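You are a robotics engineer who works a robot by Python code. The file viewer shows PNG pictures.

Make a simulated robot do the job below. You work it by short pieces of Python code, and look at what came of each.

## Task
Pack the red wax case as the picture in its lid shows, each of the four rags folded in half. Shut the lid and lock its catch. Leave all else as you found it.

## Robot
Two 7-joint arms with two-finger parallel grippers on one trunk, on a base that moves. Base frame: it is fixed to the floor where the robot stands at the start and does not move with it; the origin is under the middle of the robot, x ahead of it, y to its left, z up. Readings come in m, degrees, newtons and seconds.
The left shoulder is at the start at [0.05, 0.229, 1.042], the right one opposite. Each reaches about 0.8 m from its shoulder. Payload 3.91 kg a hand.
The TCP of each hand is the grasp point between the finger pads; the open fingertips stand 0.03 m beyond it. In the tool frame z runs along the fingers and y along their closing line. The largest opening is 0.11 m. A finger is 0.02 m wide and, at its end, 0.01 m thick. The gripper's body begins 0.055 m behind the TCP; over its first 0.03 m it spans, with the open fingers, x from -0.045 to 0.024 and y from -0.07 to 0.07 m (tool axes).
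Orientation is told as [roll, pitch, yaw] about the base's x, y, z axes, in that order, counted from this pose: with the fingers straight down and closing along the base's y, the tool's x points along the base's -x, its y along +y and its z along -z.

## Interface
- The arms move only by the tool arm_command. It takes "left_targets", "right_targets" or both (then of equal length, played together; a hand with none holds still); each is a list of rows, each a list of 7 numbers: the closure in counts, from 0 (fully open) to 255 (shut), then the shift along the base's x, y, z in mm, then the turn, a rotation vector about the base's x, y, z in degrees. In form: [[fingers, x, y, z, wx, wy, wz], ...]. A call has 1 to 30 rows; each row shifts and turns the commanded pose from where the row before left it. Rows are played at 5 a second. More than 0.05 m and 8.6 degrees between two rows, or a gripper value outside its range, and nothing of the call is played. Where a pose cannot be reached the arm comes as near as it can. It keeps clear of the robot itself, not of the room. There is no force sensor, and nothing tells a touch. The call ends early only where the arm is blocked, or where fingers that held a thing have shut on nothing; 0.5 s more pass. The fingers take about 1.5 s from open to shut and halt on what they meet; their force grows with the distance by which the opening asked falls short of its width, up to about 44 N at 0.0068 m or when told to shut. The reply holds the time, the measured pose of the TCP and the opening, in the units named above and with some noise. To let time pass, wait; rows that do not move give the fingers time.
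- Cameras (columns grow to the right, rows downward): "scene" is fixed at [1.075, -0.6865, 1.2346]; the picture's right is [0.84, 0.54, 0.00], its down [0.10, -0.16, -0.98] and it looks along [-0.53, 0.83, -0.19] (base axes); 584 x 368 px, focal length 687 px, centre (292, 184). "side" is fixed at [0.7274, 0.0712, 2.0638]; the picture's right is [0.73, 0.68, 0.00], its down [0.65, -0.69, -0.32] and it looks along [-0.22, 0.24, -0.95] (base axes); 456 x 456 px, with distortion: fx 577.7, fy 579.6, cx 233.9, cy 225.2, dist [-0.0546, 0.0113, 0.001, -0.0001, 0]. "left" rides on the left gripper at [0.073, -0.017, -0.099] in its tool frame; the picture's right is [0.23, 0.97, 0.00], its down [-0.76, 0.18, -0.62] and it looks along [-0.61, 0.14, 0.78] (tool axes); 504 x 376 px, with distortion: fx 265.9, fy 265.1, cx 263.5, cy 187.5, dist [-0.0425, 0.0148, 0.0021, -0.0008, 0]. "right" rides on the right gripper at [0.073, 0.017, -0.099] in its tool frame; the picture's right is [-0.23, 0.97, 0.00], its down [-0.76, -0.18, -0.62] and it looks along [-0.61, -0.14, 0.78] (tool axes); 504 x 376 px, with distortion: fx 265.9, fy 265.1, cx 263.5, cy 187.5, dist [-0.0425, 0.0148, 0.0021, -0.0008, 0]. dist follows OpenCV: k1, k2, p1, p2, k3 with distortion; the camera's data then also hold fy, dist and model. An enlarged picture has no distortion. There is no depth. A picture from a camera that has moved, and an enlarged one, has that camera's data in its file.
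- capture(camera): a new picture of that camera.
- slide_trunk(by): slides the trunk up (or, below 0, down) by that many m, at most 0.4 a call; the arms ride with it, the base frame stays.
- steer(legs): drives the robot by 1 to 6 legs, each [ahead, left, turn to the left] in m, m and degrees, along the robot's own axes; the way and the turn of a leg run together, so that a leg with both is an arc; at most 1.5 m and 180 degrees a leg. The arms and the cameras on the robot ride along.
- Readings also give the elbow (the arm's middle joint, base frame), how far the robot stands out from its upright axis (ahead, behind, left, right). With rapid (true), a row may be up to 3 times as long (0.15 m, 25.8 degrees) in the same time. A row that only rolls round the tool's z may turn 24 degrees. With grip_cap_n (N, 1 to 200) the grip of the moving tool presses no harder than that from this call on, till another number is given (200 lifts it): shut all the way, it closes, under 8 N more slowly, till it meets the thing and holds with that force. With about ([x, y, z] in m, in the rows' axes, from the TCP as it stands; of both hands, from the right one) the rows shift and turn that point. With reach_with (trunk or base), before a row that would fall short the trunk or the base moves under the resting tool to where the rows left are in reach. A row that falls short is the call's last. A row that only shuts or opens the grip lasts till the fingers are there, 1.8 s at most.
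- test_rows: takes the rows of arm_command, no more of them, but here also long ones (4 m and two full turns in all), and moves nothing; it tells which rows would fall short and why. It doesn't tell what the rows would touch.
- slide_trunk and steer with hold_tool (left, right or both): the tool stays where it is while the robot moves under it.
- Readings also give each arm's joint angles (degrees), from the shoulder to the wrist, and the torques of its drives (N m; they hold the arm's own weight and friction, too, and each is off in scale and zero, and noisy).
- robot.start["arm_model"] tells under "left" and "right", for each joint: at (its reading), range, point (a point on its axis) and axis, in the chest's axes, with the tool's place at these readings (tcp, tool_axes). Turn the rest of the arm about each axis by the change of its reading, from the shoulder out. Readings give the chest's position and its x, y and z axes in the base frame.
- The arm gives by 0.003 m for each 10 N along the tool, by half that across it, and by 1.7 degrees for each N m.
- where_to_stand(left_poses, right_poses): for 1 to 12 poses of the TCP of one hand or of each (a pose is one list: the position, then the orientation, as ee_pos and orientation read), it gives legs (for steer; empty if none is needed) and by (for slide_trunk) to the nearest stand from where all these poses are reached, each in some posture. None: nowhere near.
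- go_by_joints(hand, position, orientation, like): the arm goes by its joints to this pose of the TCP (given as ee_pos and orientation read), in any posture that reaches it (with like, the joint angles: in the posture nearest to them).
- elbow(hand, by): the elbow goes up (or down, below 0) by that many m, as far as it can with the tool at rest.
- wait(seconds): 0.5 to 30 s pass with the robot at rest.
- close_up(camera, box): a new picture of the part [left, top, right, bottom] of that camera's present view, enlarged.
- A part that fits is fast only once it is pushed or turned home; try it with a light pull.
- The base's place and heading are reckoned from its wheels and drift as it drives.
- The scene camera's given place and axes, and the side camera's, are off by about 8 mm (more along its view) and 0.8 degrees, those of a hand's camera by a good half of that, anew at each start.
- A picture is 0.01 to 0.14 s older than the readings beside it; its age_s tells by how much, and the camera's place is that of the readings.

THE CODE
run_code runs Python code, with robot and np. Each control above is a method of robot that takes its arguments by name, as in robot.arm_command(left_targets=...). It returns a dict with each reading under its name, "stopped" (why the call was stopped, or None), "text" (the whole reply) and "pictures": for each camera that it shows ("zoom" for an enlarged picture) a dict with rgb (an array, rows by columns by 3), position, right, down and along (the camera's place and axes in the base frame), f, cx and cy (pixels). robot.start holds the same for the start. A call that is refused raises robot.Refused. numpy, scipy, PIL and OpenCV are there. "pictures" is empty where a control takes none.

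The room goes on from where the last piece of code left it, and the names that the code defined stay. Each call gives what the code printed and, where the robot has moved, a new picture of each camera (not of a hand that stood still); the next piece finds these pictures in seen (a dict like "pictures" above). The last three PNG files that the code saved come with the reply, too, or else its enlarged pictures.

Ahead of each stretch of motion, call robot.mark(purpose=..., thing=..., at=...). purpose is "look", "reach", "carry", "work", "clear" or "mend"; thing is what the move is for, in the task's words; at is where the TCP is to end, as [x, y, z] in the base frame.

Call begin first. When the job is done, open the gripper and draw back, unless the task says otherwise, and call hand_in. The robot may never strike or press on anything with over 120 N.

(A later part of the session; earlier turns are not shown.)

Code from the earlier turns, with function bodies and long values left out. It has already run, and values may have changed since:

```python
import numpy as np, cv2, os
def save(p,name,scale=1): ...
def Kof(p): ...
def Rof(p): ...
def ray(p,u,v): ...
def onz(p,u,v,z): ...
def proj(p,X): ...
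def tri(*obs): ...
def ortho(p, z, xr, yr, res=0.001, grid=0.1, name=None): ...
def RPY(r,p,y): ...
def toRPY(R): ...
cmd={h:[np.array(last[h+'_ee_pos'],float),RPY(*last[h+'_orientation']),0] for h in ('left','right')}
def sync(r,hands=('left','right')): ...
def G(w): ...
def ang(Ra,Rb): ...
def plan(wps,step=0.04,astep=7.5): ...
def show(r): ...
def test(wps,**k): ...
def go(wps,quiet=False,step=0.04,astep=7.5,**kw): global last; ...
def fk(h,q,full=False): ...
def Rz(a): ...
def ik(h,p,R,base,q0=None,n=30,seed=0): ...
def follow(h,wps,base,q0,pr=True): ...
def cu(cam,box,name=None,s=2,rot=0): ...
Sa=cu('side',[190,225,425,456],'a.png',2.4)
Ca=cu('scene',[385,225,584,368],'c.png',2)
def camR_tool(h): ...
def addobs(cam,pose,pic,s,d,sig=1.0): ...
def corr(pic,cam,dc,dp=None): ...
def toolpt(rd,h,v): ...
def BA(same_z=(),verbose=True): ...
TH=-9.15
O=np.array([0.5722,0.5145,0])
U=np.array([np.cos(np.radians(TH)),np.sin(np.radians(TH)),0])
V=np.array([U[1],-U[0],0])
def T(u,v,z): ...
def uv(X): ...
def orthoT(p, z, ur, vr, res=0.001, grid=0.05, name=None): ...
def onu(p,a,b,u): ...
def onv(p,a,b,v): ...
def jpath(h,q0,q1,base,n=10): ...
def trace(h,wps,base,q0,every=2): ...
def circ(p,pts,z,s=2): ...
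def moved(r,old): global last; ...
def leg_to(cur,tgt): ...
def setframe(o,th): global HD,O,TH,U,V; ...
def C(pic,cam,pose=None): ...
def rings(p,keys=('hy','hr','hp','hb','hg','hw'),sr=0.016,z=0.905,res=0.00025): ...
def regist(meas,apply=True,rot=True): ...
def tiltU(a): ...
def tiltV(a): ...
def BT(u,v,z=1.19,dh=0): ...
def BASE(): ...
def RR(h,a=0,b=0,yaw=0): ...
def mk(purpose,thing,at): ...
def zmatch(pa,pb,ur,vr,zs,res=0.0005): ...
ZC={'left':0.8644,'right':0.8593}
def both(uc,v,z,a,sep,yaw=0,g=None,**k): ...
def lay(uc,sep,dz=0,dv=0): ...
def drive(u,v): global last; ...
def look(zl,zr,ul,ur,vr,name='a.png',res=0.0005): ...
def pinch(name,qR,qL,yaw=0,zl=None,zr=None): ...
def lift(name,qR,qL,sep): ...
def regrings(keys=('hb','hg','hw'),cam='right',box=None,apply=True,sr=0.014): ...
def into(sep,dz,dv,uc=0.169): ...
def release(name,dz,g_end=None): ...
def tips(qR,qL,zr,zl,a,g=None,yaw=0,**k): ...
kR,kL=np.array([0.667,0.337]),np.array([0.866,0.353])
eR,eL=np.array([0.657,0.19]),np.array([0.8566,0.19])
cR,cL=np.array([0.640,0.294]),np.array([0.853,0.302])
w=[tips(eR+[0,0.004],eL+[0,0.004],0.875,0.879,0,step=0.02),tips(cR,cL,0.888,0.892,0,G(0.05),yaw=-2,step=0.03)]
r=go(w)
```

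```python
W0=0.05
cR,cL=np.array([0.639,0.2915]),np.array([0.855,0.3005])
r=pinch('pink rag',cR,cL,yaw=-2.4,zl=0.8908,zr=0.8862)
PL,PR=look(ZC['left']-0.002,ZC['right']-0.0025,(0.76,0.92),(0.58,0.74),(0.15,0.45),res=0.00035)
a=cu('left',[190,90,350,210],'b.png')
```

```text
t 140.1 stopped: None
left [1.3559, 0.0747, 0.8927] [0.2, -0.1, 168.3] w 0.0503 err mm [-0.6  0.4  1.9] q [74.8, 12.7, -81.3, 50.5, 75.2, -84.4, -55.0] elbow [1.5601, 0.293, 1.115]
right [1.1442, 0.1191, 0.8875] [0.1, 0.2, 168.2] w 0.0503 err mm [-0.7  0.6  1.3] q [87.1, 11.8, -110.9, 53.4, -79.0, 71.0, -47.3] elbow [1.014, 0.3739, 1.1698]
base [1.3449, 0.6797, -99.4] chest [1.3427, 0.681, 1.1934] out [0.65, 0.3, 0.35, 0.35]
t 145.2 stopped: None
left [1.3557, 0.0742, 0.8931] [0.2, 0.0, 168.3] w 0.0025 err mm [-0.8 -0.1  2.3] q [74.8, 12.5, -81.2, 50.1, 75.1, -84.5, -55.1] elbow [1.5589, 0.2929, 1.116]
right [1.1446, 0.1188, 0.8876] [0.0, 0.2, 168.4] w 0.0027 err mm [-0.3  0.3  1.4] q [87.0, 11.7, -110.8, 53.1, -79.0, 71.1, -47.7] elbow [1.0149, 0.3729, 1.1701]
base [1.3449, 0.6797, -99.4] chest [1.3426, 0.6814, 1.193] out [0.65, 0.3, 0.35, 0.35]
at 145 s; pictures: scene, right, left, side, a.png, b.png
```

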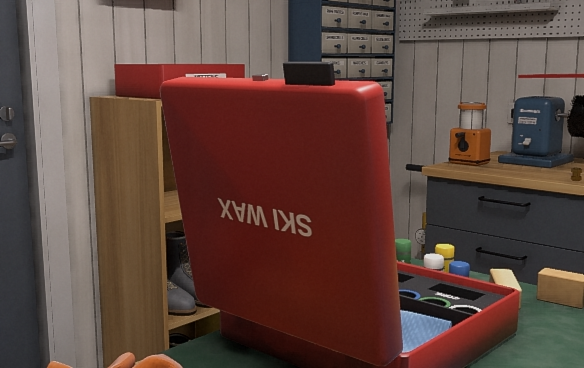

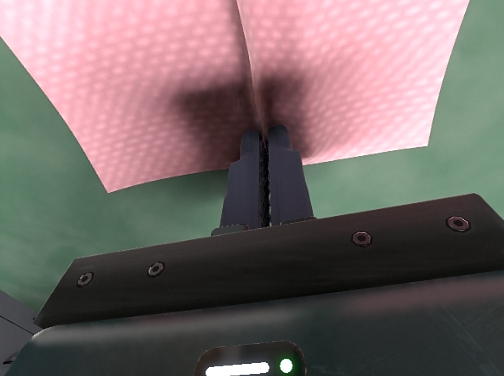

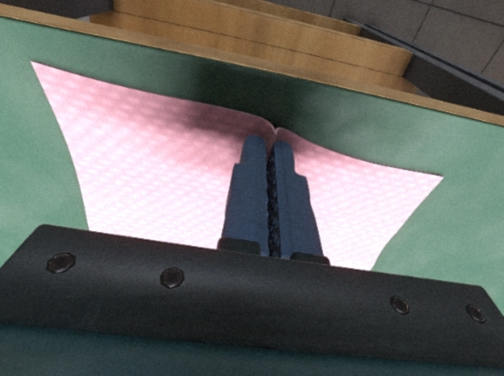

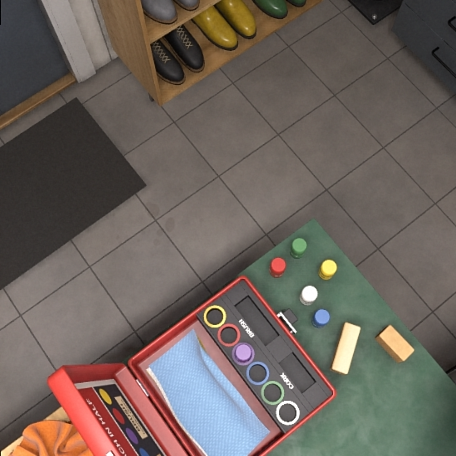

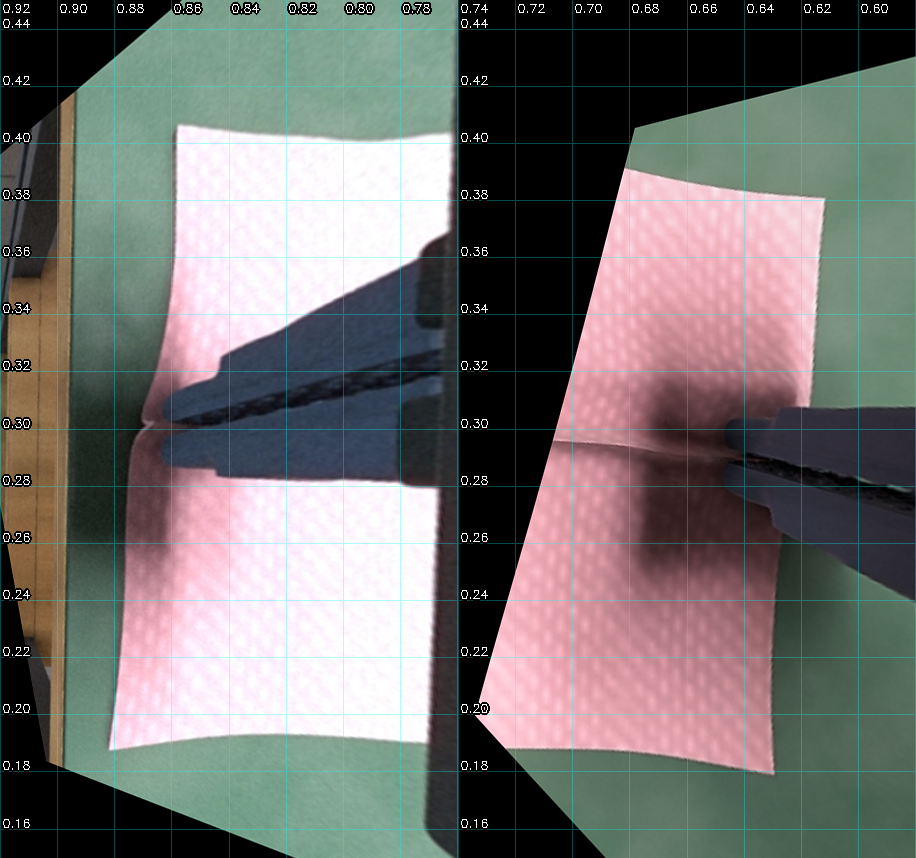

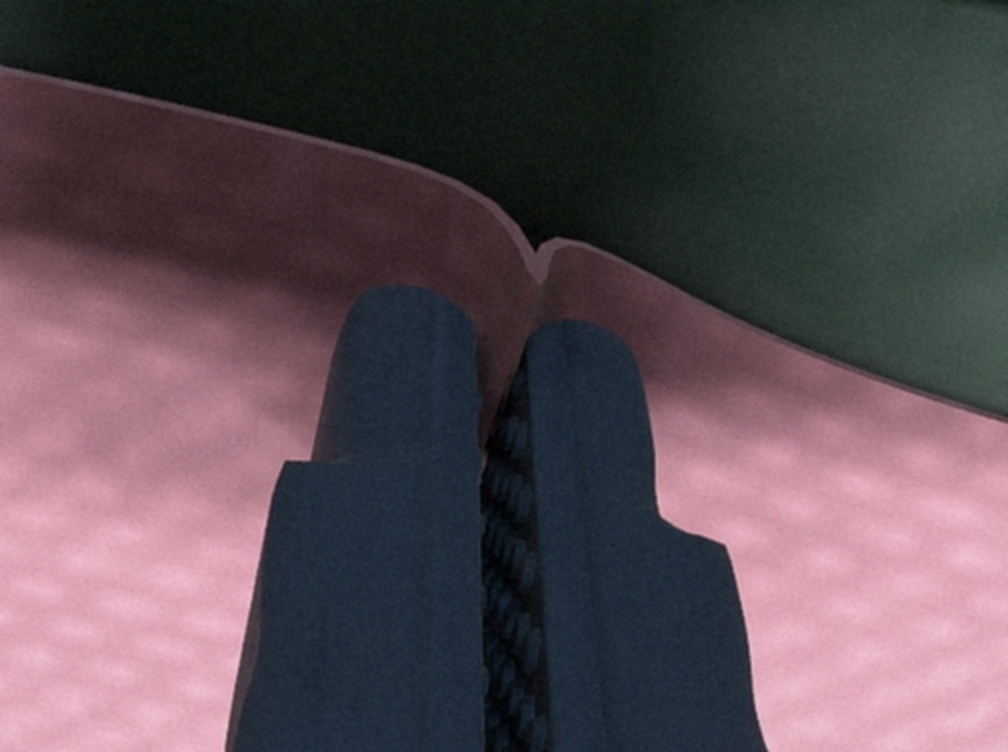

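```python
b=cu('right',[200,70,330,200]); im=b['rgb']; save((255*(im/im.max())**0.5).astype(np.uint8),'a.png',2)
b2=cu('right',[150,0,370,170]); save(b2,'b.png',2)
```

```text
at 145 s; pictures: a.png, b.png
```

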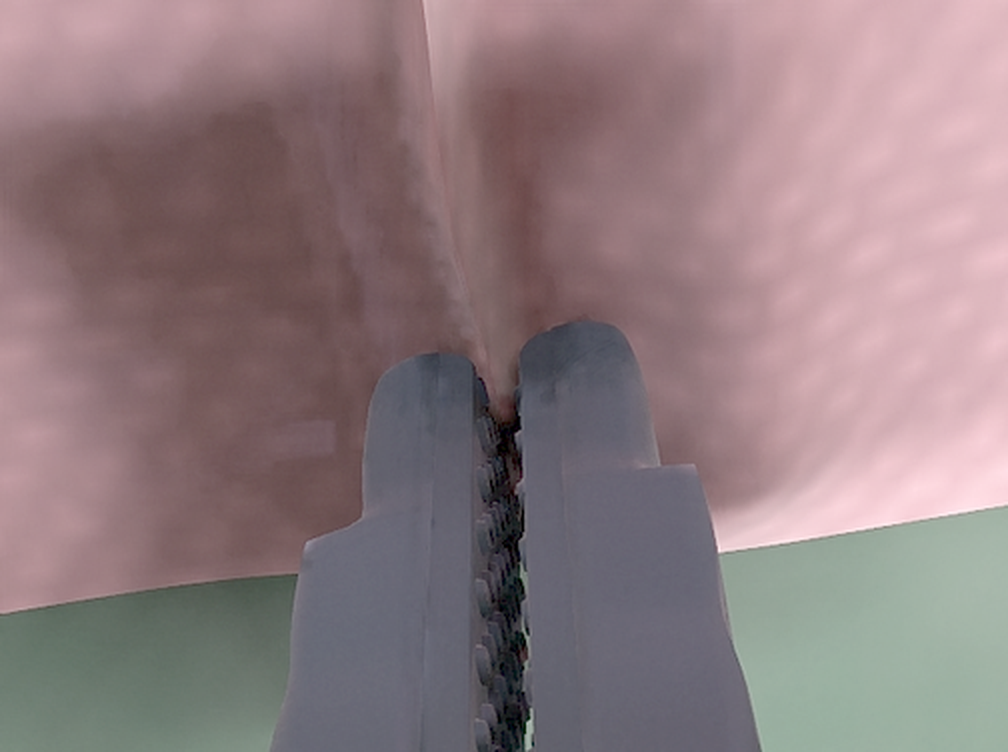

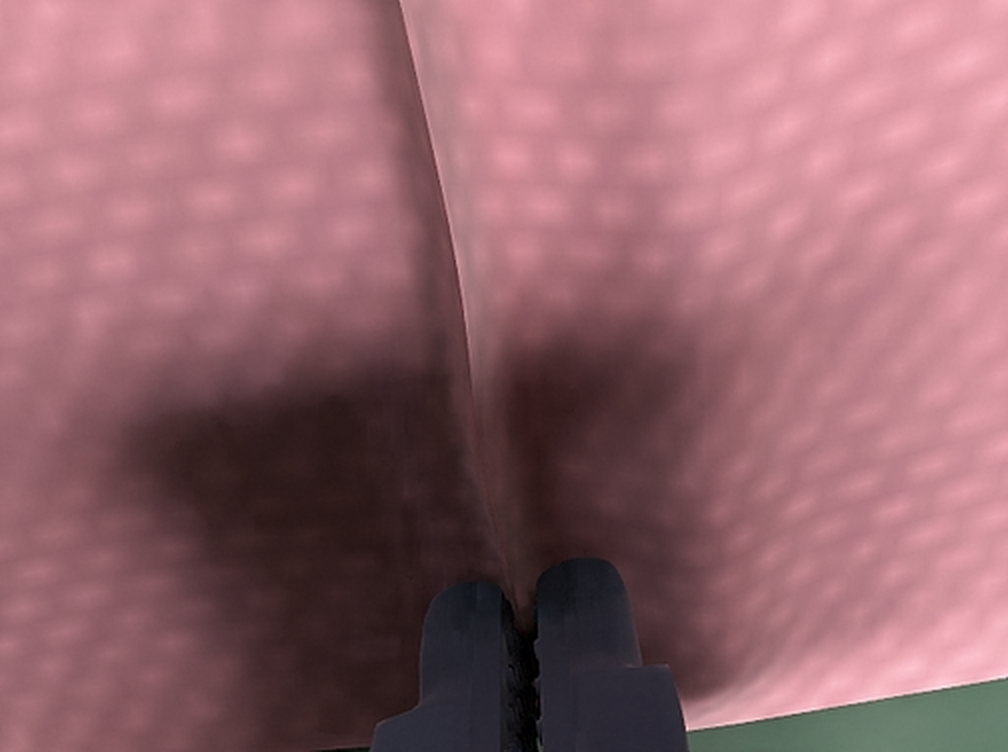

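```python
SEP=0.216
mk('work','pink rag',T(*cR,1.09))
r=go([dict(left=(T(*cL,0.925),None,None),right=(T(*cR,0.92),None,None),step=0.016),both(0.752,0.285,1.0,3,SEP,-2,step=0.03),both(0.80,0.25,1.062,12,SEP,step=0.03)])
a=cu('left',[140,20,400,230],'a.png')
mk('carry','pink rag',both(0.169,0.381,0.893,19,SEP)['right'][0])
drive(0.21,-0.288)
print(uv(cmd['left'][0]),uv(cmd['right'][0]))
b=cu('scene',[385,150,584,320],'b.png')
regrings(('hr','hb','hg'),apply=False); regrings(('hb','hg','hw'),'left',apply=False)
```

```text
t 147.7 stopped: None
left [1.4178, 0.1184, 1.096] [11.9, 0.1, 170.7] w 0.0025 err mm [ 0.2 -0.3  0.7] q [90.4, 34.3, -74.6, 88.3, 80.0, -98.5, -38.0] elbow [1.6731, 0.3049, 1.2008]
right [1.2043, 0.157, 1.0916] [12.1, 0.2, 170.4] w 0.0027 err mm [-0.7  0.1  0.3] q [111.6, 16.9, -106.2, 80.8, -78.6, 78.3, -28.3] elbow [0.991, 0.401, 1.3002]
base [1.345, 0.6798, -99.4] chest [1.3424, 0.6805, 1.194] out [0.58, 0.3, 0.46, 0.37]
leg [0.007, -0.5348, 0.0]
stopped: None robot at [ 0.2079 -0.2867  0.    ] [0.814, 0.7593, -99.3] t 153.0
[0.3708 0.2538 1.0956] [0.1543 0.2511 1.0914]
{'hr': (array([-5.7, -2. ]), 0.75), 'hb': (array([-6. , -0.5]), 0.85)}
{'hb': (array([0.8, 2.2]), 0.14), 'hg': (array([-5.5, -9. ]), 0.16), 'hw': (array([-10. ,  13.2]), 0.15)}
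at 154 s; pictures: scene, right, left, side, a.png, b.png
```

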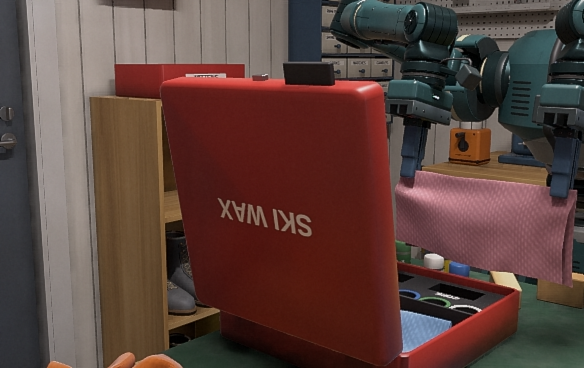

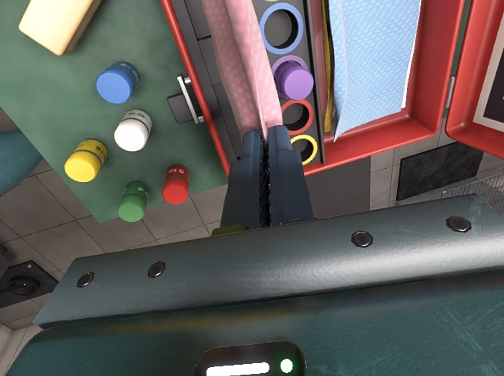

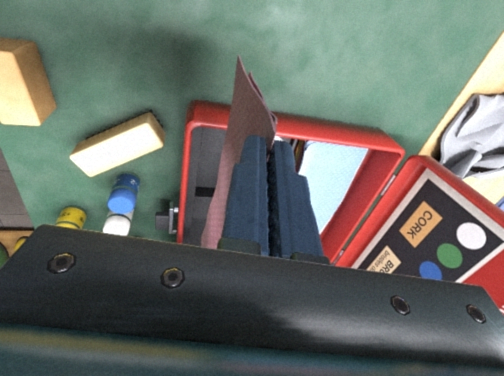

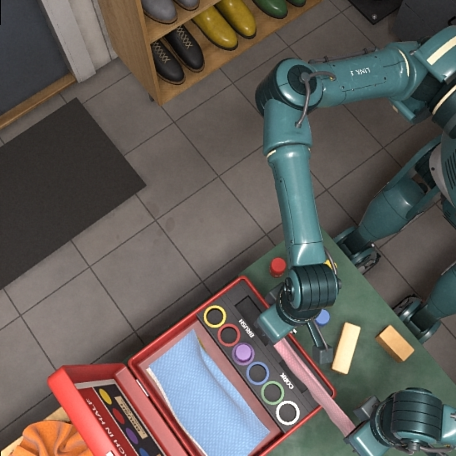

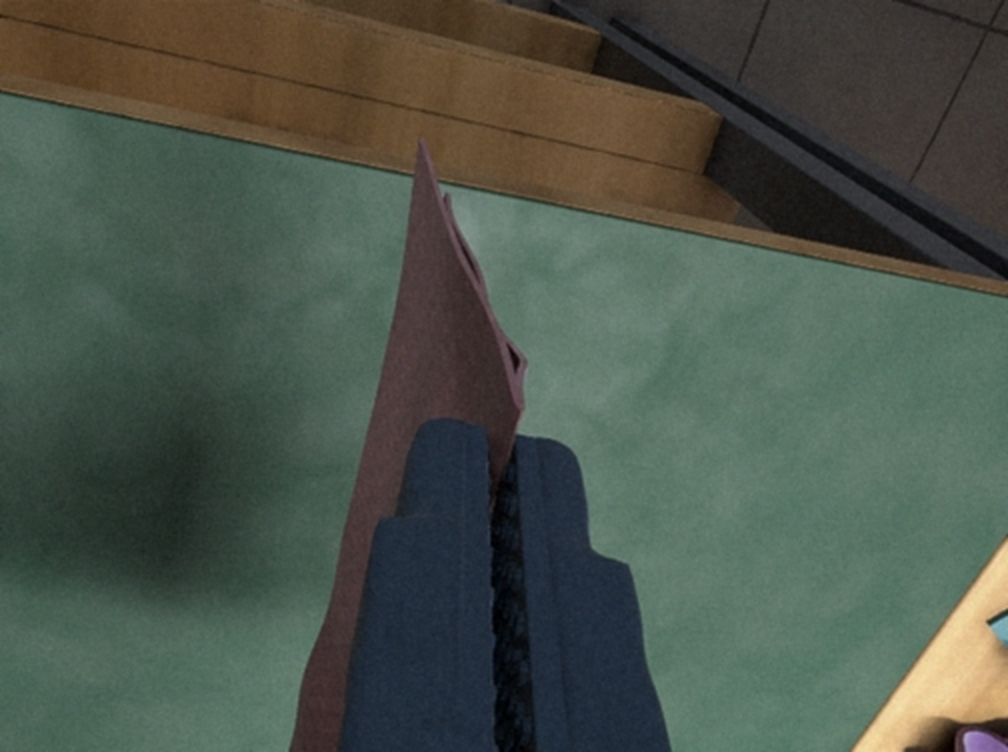

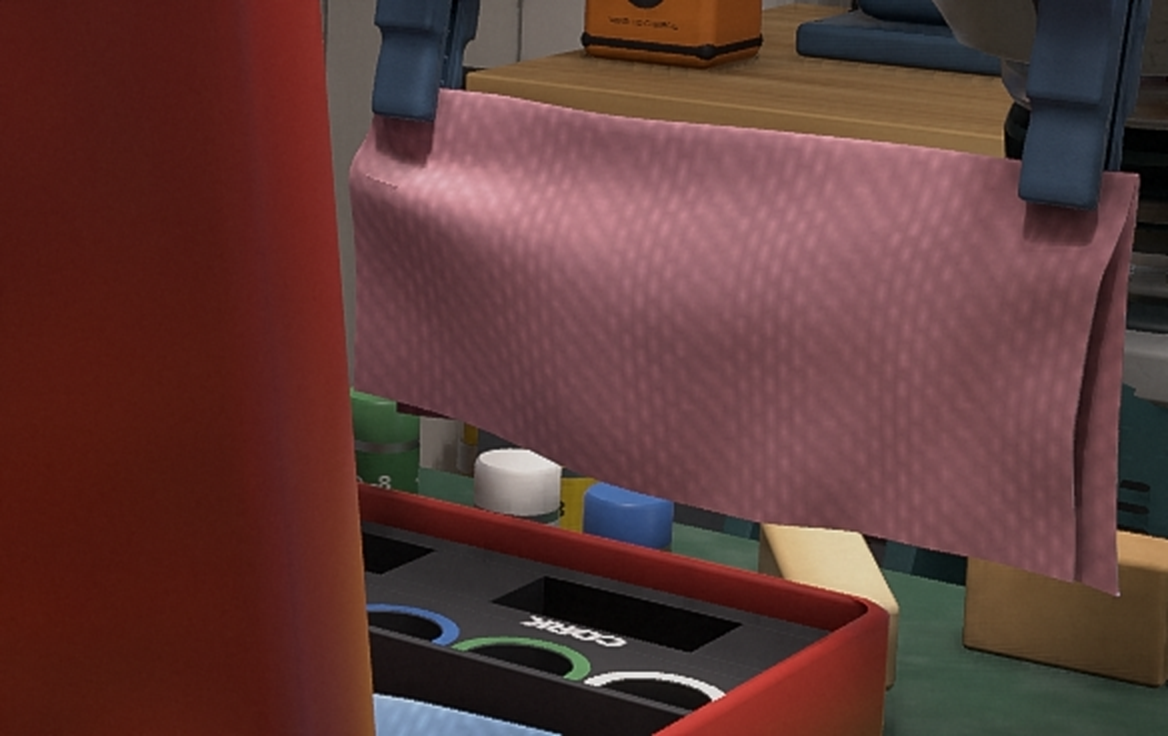

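```python
setframe(O-0.006*U-0.001*V,TH)
uc=0.167
w=[both(0.19,0.41,1.062,36,SEP,step=0.03),both(uc,0.478,1.017,44,SEP,step=0.025),both(uc,0.488,0.995,45,SEP,step=0.015),
   both(uc,0.457,0.966,40,SEP,step=0.015),both(uc,0.425,0.940,34,SEP,step=0.015),both(uc,0.397,0.917,28,SEP,step=0.015),both(uc,0.377,0.903,24,SEP,step=0.012)]
test(w)
r=go(w[:3],quiet=True); print(r['stopped'])
r=go(w[3:])
a=cu('side',[110,320,270,456]);b=cu('left',[160,30,440,250],'b.png'); s_=cu('scene',[395,290,495,368],'a.png')
orthoT(C(a,'side'),0.88,(0.0,0.33),(0.3,0.55),res=0.0004,grid=0.02,name='c.png');
```

```text
{'left': 23, 'right': 23} every row is in reach
None
t 159.4 stopped: None
left [0.7687, 0.1053, 0.9343] [24.1, 0.0, 170.6] w 0.0025 err mm [ 1.2  0.7 -0.1] q [77.2, 9.8, -82.7, 55.3, 58.9, -70.4, -41.4] elbow [1.0131, 0.3718, 1.128]
right [0.5558, 0.1427, 0.9302] [23.9, -0.1, 170.7] w 0.0027 err mm [ 0.9 -0.1 -0.2] q [92.9, 20.7, -114.5, 64.1, -95.9, 53.3, -40.3] elbow [0.4382, 0.4721, 1.2011]
base [0.8143, 0.7592, -99.3] chest [0.8117, 0.7613, 1.194] out [0.68, 0.3, 0.33, 0.4]
at 159 s; pictures: scene, right, left, side, b.png, a.png, c.png
```

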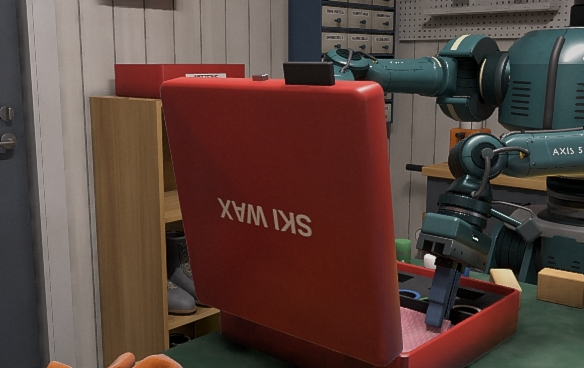

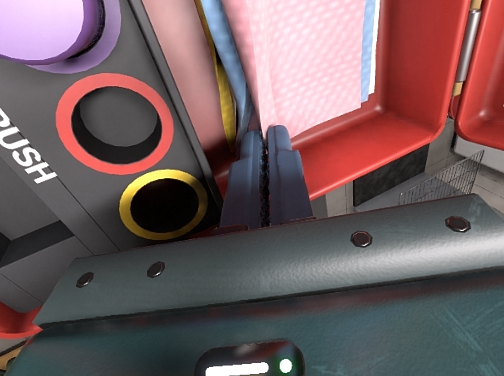

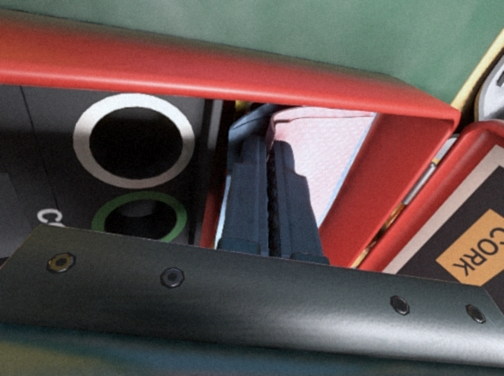

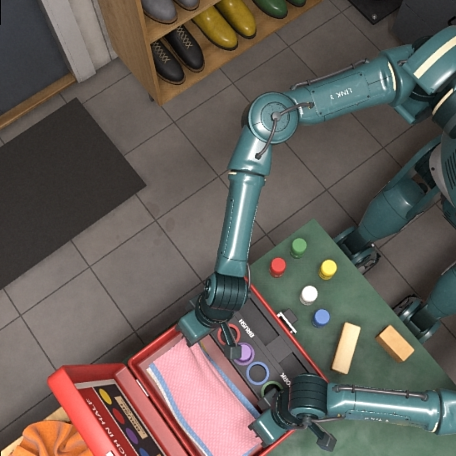

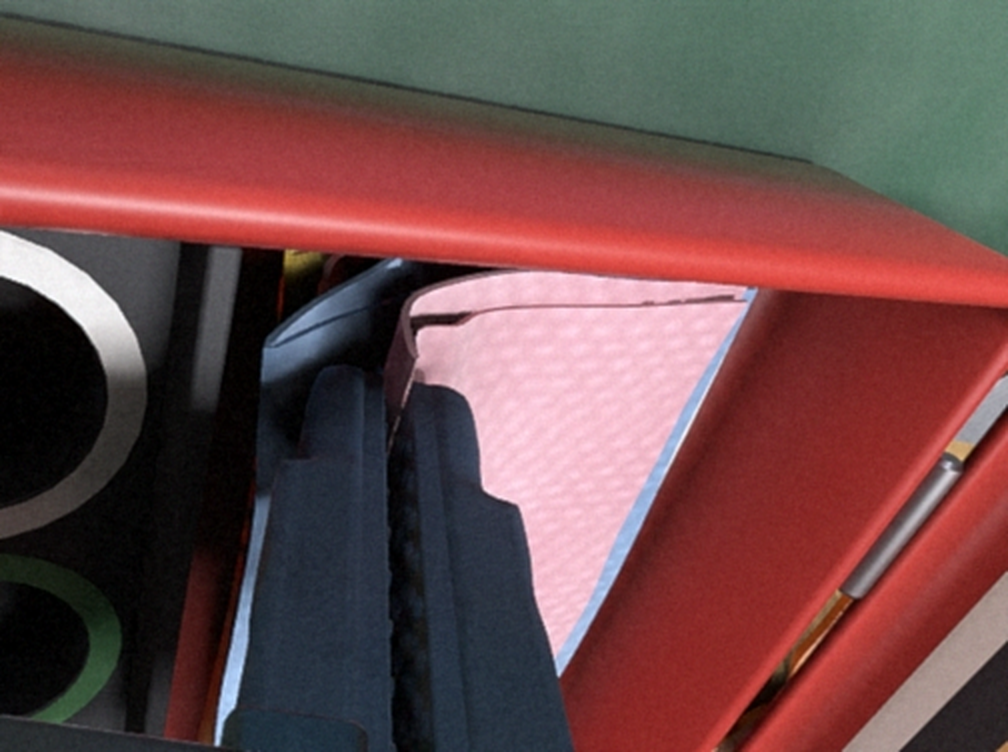

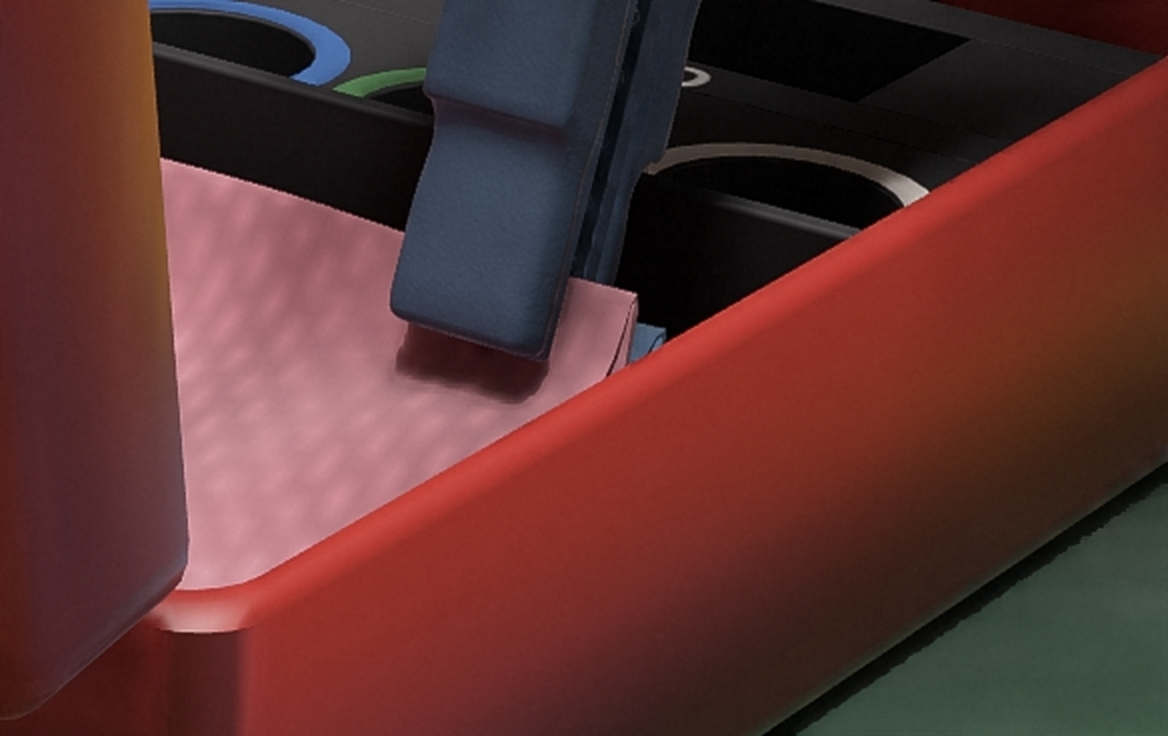

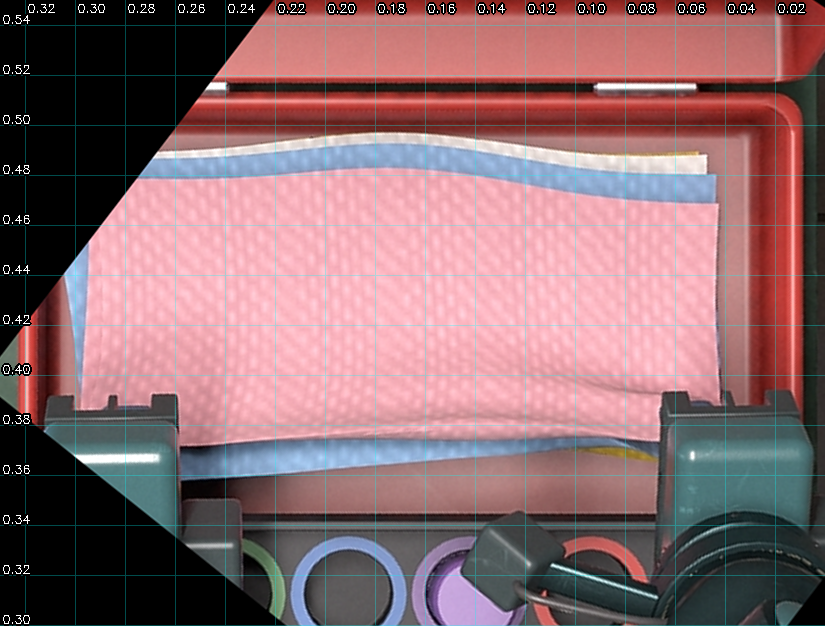

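```python
mk('clear','pink rag',both(0.175,0.33,0.985,10,SEP)['right'][0])
r=go([dict(left=(None,None,G(0.016)),right=(None,None,G(0.016))),both(uc,0.372,0.916,24,SEP,step=0.015),both(uc,0.357,0.938,22,SEP,step=0.015),both(0.175,0.32,0.985,12,SEP,g=G(0.03))],quiet=True); print(r['stopped'])
b=cu('left',[160,0,440,250],'b.png'); c_=cu('right',[230,0,440,130]); s_=cu('scene',[395,290,495,368],'a.png')
a=cu('side',[110,320,270,456]); orthoT(C(a,'side'),0.88,(0.0,0.33),(0.3,0.55),res=0.0004,grid=0.02,name='c.png')
scc=C(s_,'scene'); print([onv(scc,x/2,y/2,0.362) for x,y in [(165,158),(637,293)]])
```

```text
None
[array([0.2174, 0.362 , 0.9079]), array([0.2918, 0.362 , 0.9076])]
at 162 s; pictures: scene, right, left, side, b.png, a.png, c.png
```

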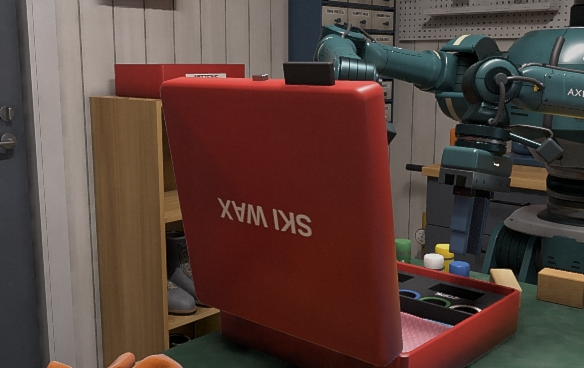

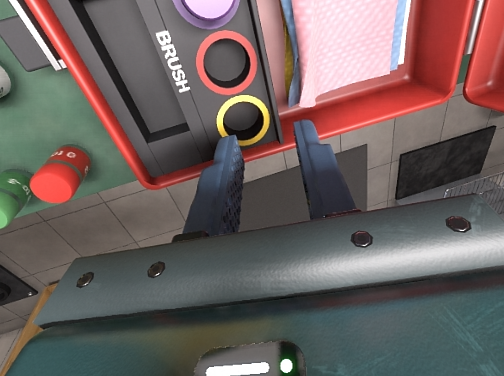

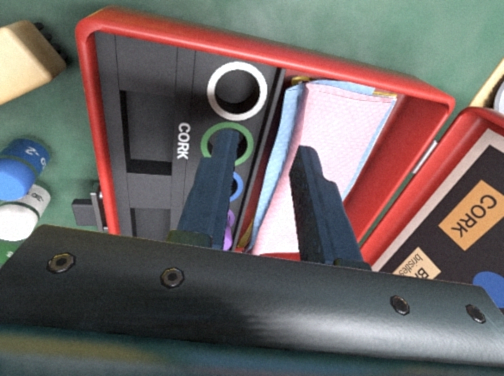

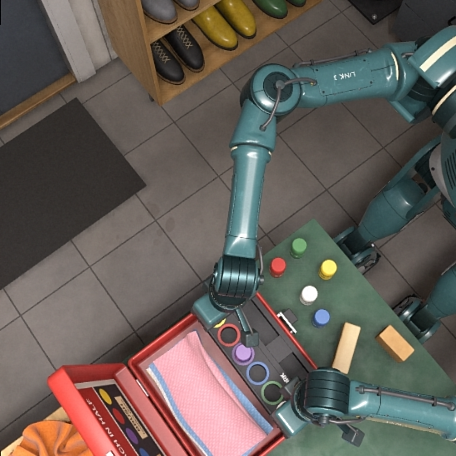

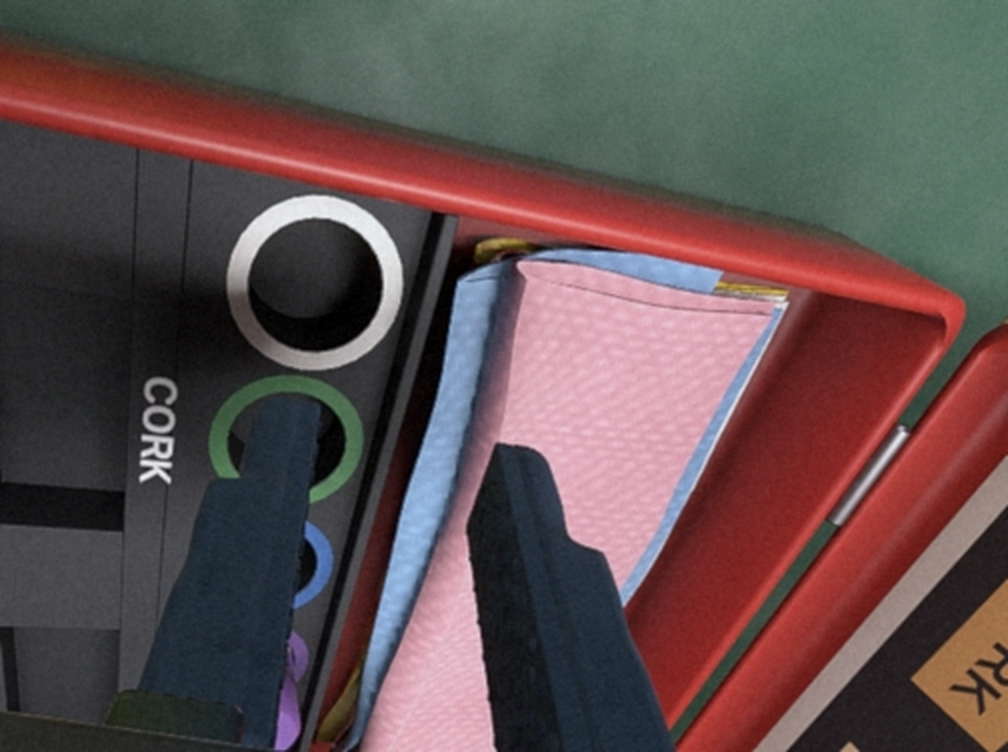

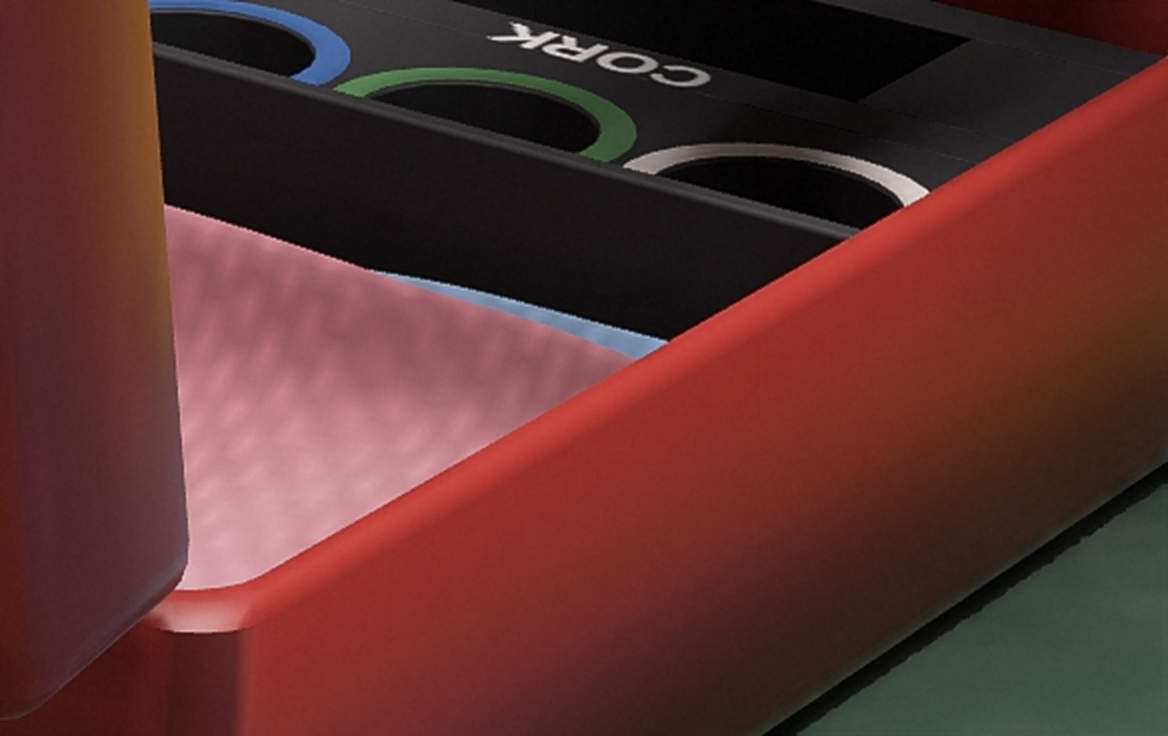

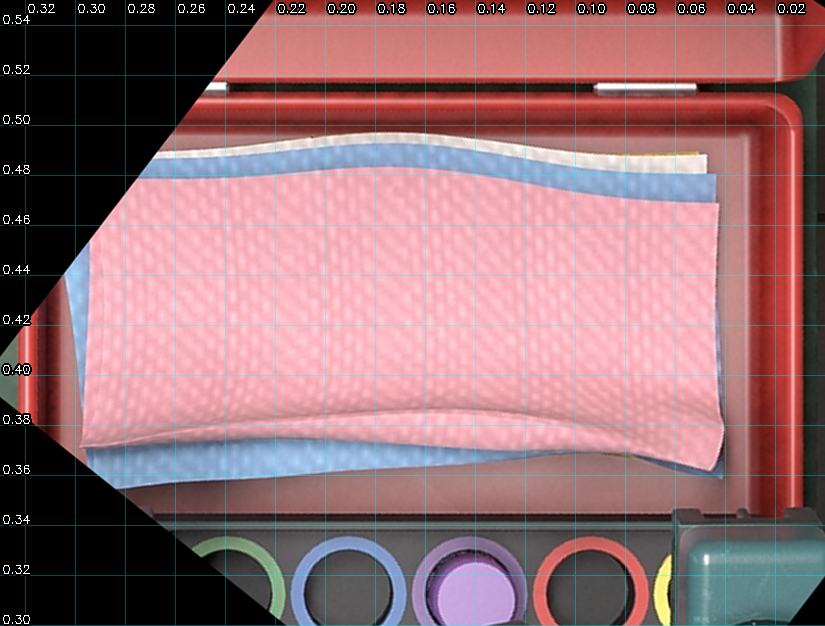

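```python
s2=0.186
w=[both(0.168,0.398,0.94,24,s2,g=255,step=0.03),both(0.168,0.408,0.889,24,s2,step=0.017),both(0.168,0.377,0.886,20,s2,step=0.008),both(0.168,0.375,0.881,19,s2,step=0.005)]
test(w)
mk('work','rags',w[-1]['right'][0])
r=go(w)
s_=cu('scene',[395,290,495,368],'a.png')
mk('clear','rags',both(0.175,0.32,0.985,8,0.2)['right'][0])
r=go([both(0.168,0.368,0.925,19,s2,step=0.02),both(0.175,0.32,0.985,10,0.2,g=G(0.046))])
b=cu('left',[160,0,440,250],'b.png')
a=cu('side',[110,320,270,456]); orthoT(C(a,'side'),0.88,(0.0,0.33),(0.3,0.55),res=0.0004,grid=0.02,name='c.png');
```

```text
{'left': 13, 'right': 13} every row is in reach
t 164.6 stopped: None
left [0.7547, 0.1066, 0.9134] [19.0, -0.1, 170.7] w 0.0 err mm [1.  0.2 0. ] q [75.9, 3.2, -80.6, 43.6, 61.5, -71.2, -47.6] elbow [0.9779, 0.377, 1.1213]
right [0.5712, 0.14, 0.9095] [19.2, 0.1, 170.5] w 0.0 err mm [0.6 0.2 0.1] q [88.9, 16.2, -111.6, 55.9, -92.2, 56.8, -45.6] elbow [0.4609, 0.461, 1.181]
base [0.8143, 0.7592, -99.3] chest [0.8117, 0.7613, 1.194] out [0.69, 0.3, 0.3, 0.37]
t 166.3 stopped: None
left [0.7765, 0.1542, 1.0189] [10.1, -0.1, 170.6] w 0.046 err mm [0.8 0.3 0.4] q [84.4, 11.3, -76.6, 60.4, 71.7, -91.0, -43.0] elbow [1.0211, 0.365, 1.168]
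right [0.5794, 0.1901, 1.0147] [10.4, 0.1, 170.4] w 0.046 err mm [0.5 0.6 0.2] q [101.3, 22.2, -108.7, 68.9, -82.3, 73.3, -44.3] elbow [0.4331, 0.4791, 1.245]
base [0.8143, 0.7593, -99.3] chest [0.8119, 0.7615, 1.1933] out [0.65, 0.3, 0.34, 0.4]
at 166 s; pictures: scene, right, left, side, a.png, b.png, c.png
```

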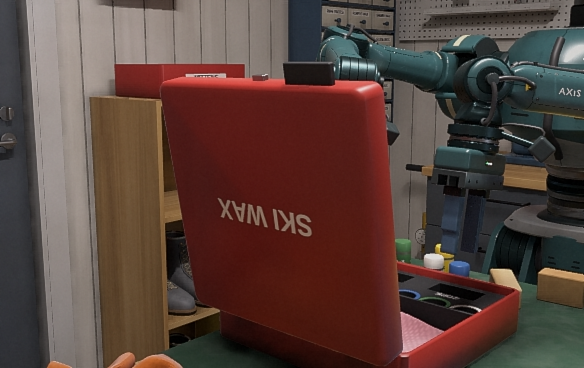

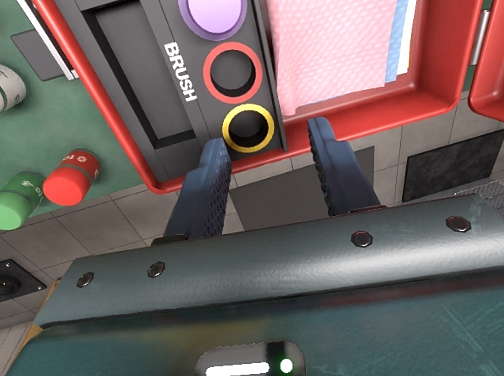

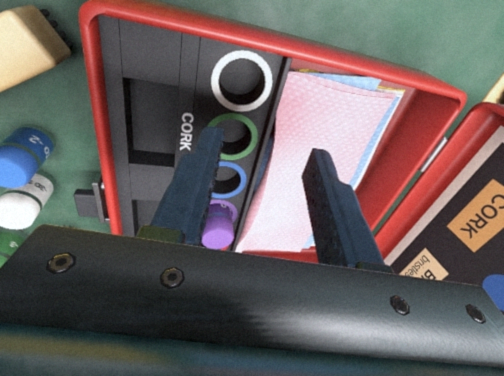

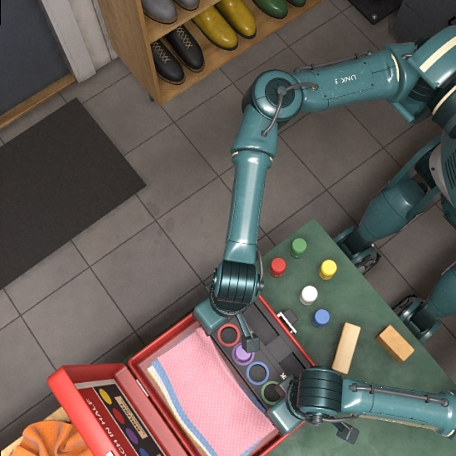

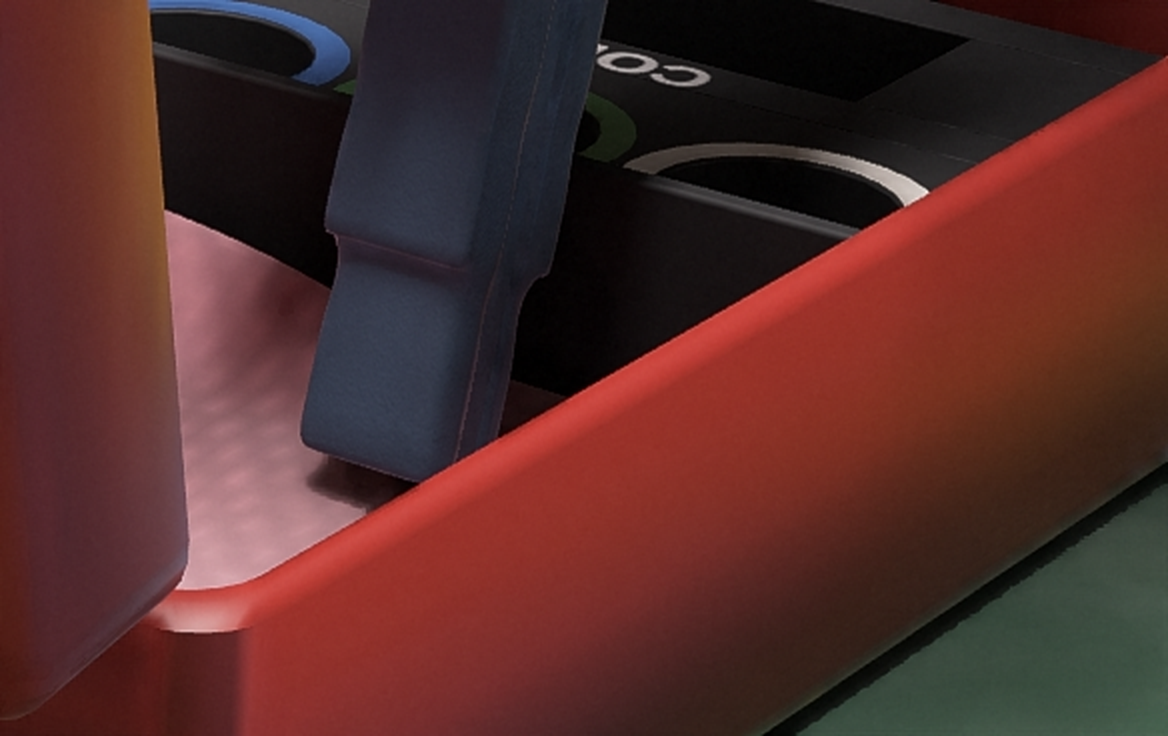

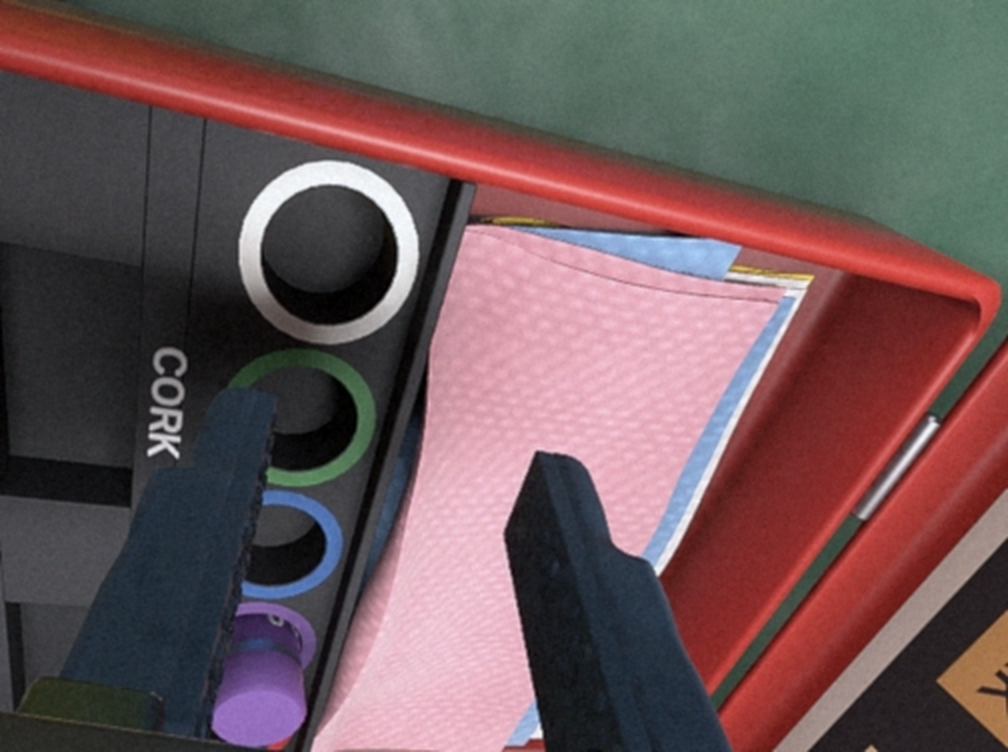

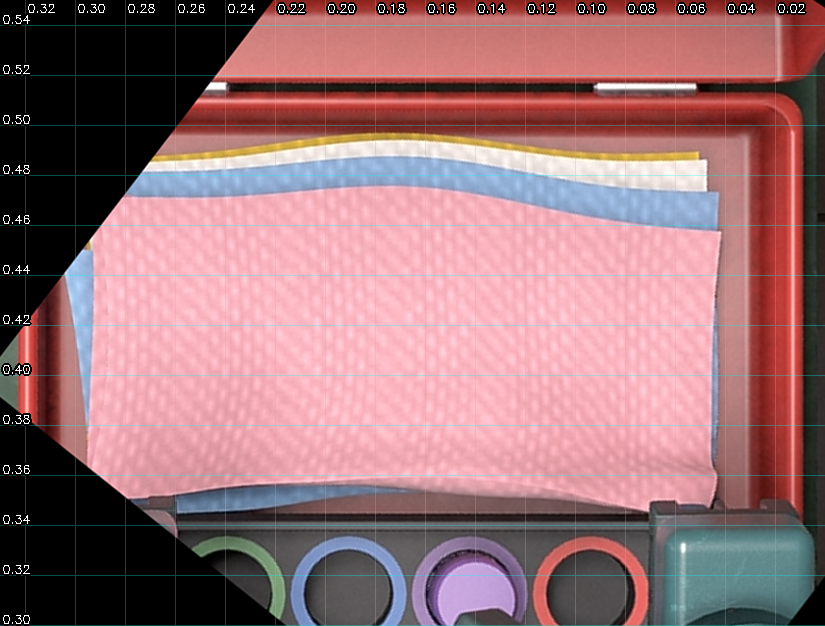

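```python
sa=C(Sa,'side'); ca=C(Ca,'scene')
for n,a_,b_ in [('cork f0',(922,470),(968,220)),('cork b0',(874,519),(932,247)),('brush',(718,456),(688,226)),('brush',(790,481),(792,229)),('brush',(727,698),(848,338))]:
    x=tri((sa,a_[0]/2.4,a_[1]/2.4),(ca,b_[0]/2,b_[1]/2)); print(n,uv(x[0]),x[1])
Sk=cu('side',[325,310,420,385]); sk=C(Sk,'side')
a=orthoT(sk,0.9,(0.19,0.38),(0.0,0.21),res=0.0002,grid=0.01,name='a.png')
regrings(('hy','hr'),apply=False); regrings(('hb','hg','hw'),'left',apply=False)
```

```text
cork f0 [0.2816 0.039  0.8987] [0.0004, 0.0004]
cork b0 [0.2841 0.0708 0.8982] [0.0003, 0.0003]
brush [0.2214 0.1078 0.9005] [0.0001, 0.0001]
brush [0.2483 0.0903 0.9011] [0.0009, 0.0009]
brush [0.3025 0.1737 0.9004] [0.0003, 0.0003]
{'hy': (array([-0.3, -2.5]), 0.85), 'hr': (array([-0.3, -1.8]), 0.95)}
{'hb': (array([-2.8, -0.3]), 0.64), 'hg': (array([-2.5,  0.7]), 0.66), 'hw': (array([-1.5,  1.5]), 0.78)}
at 166 s; pictures: a.png
```

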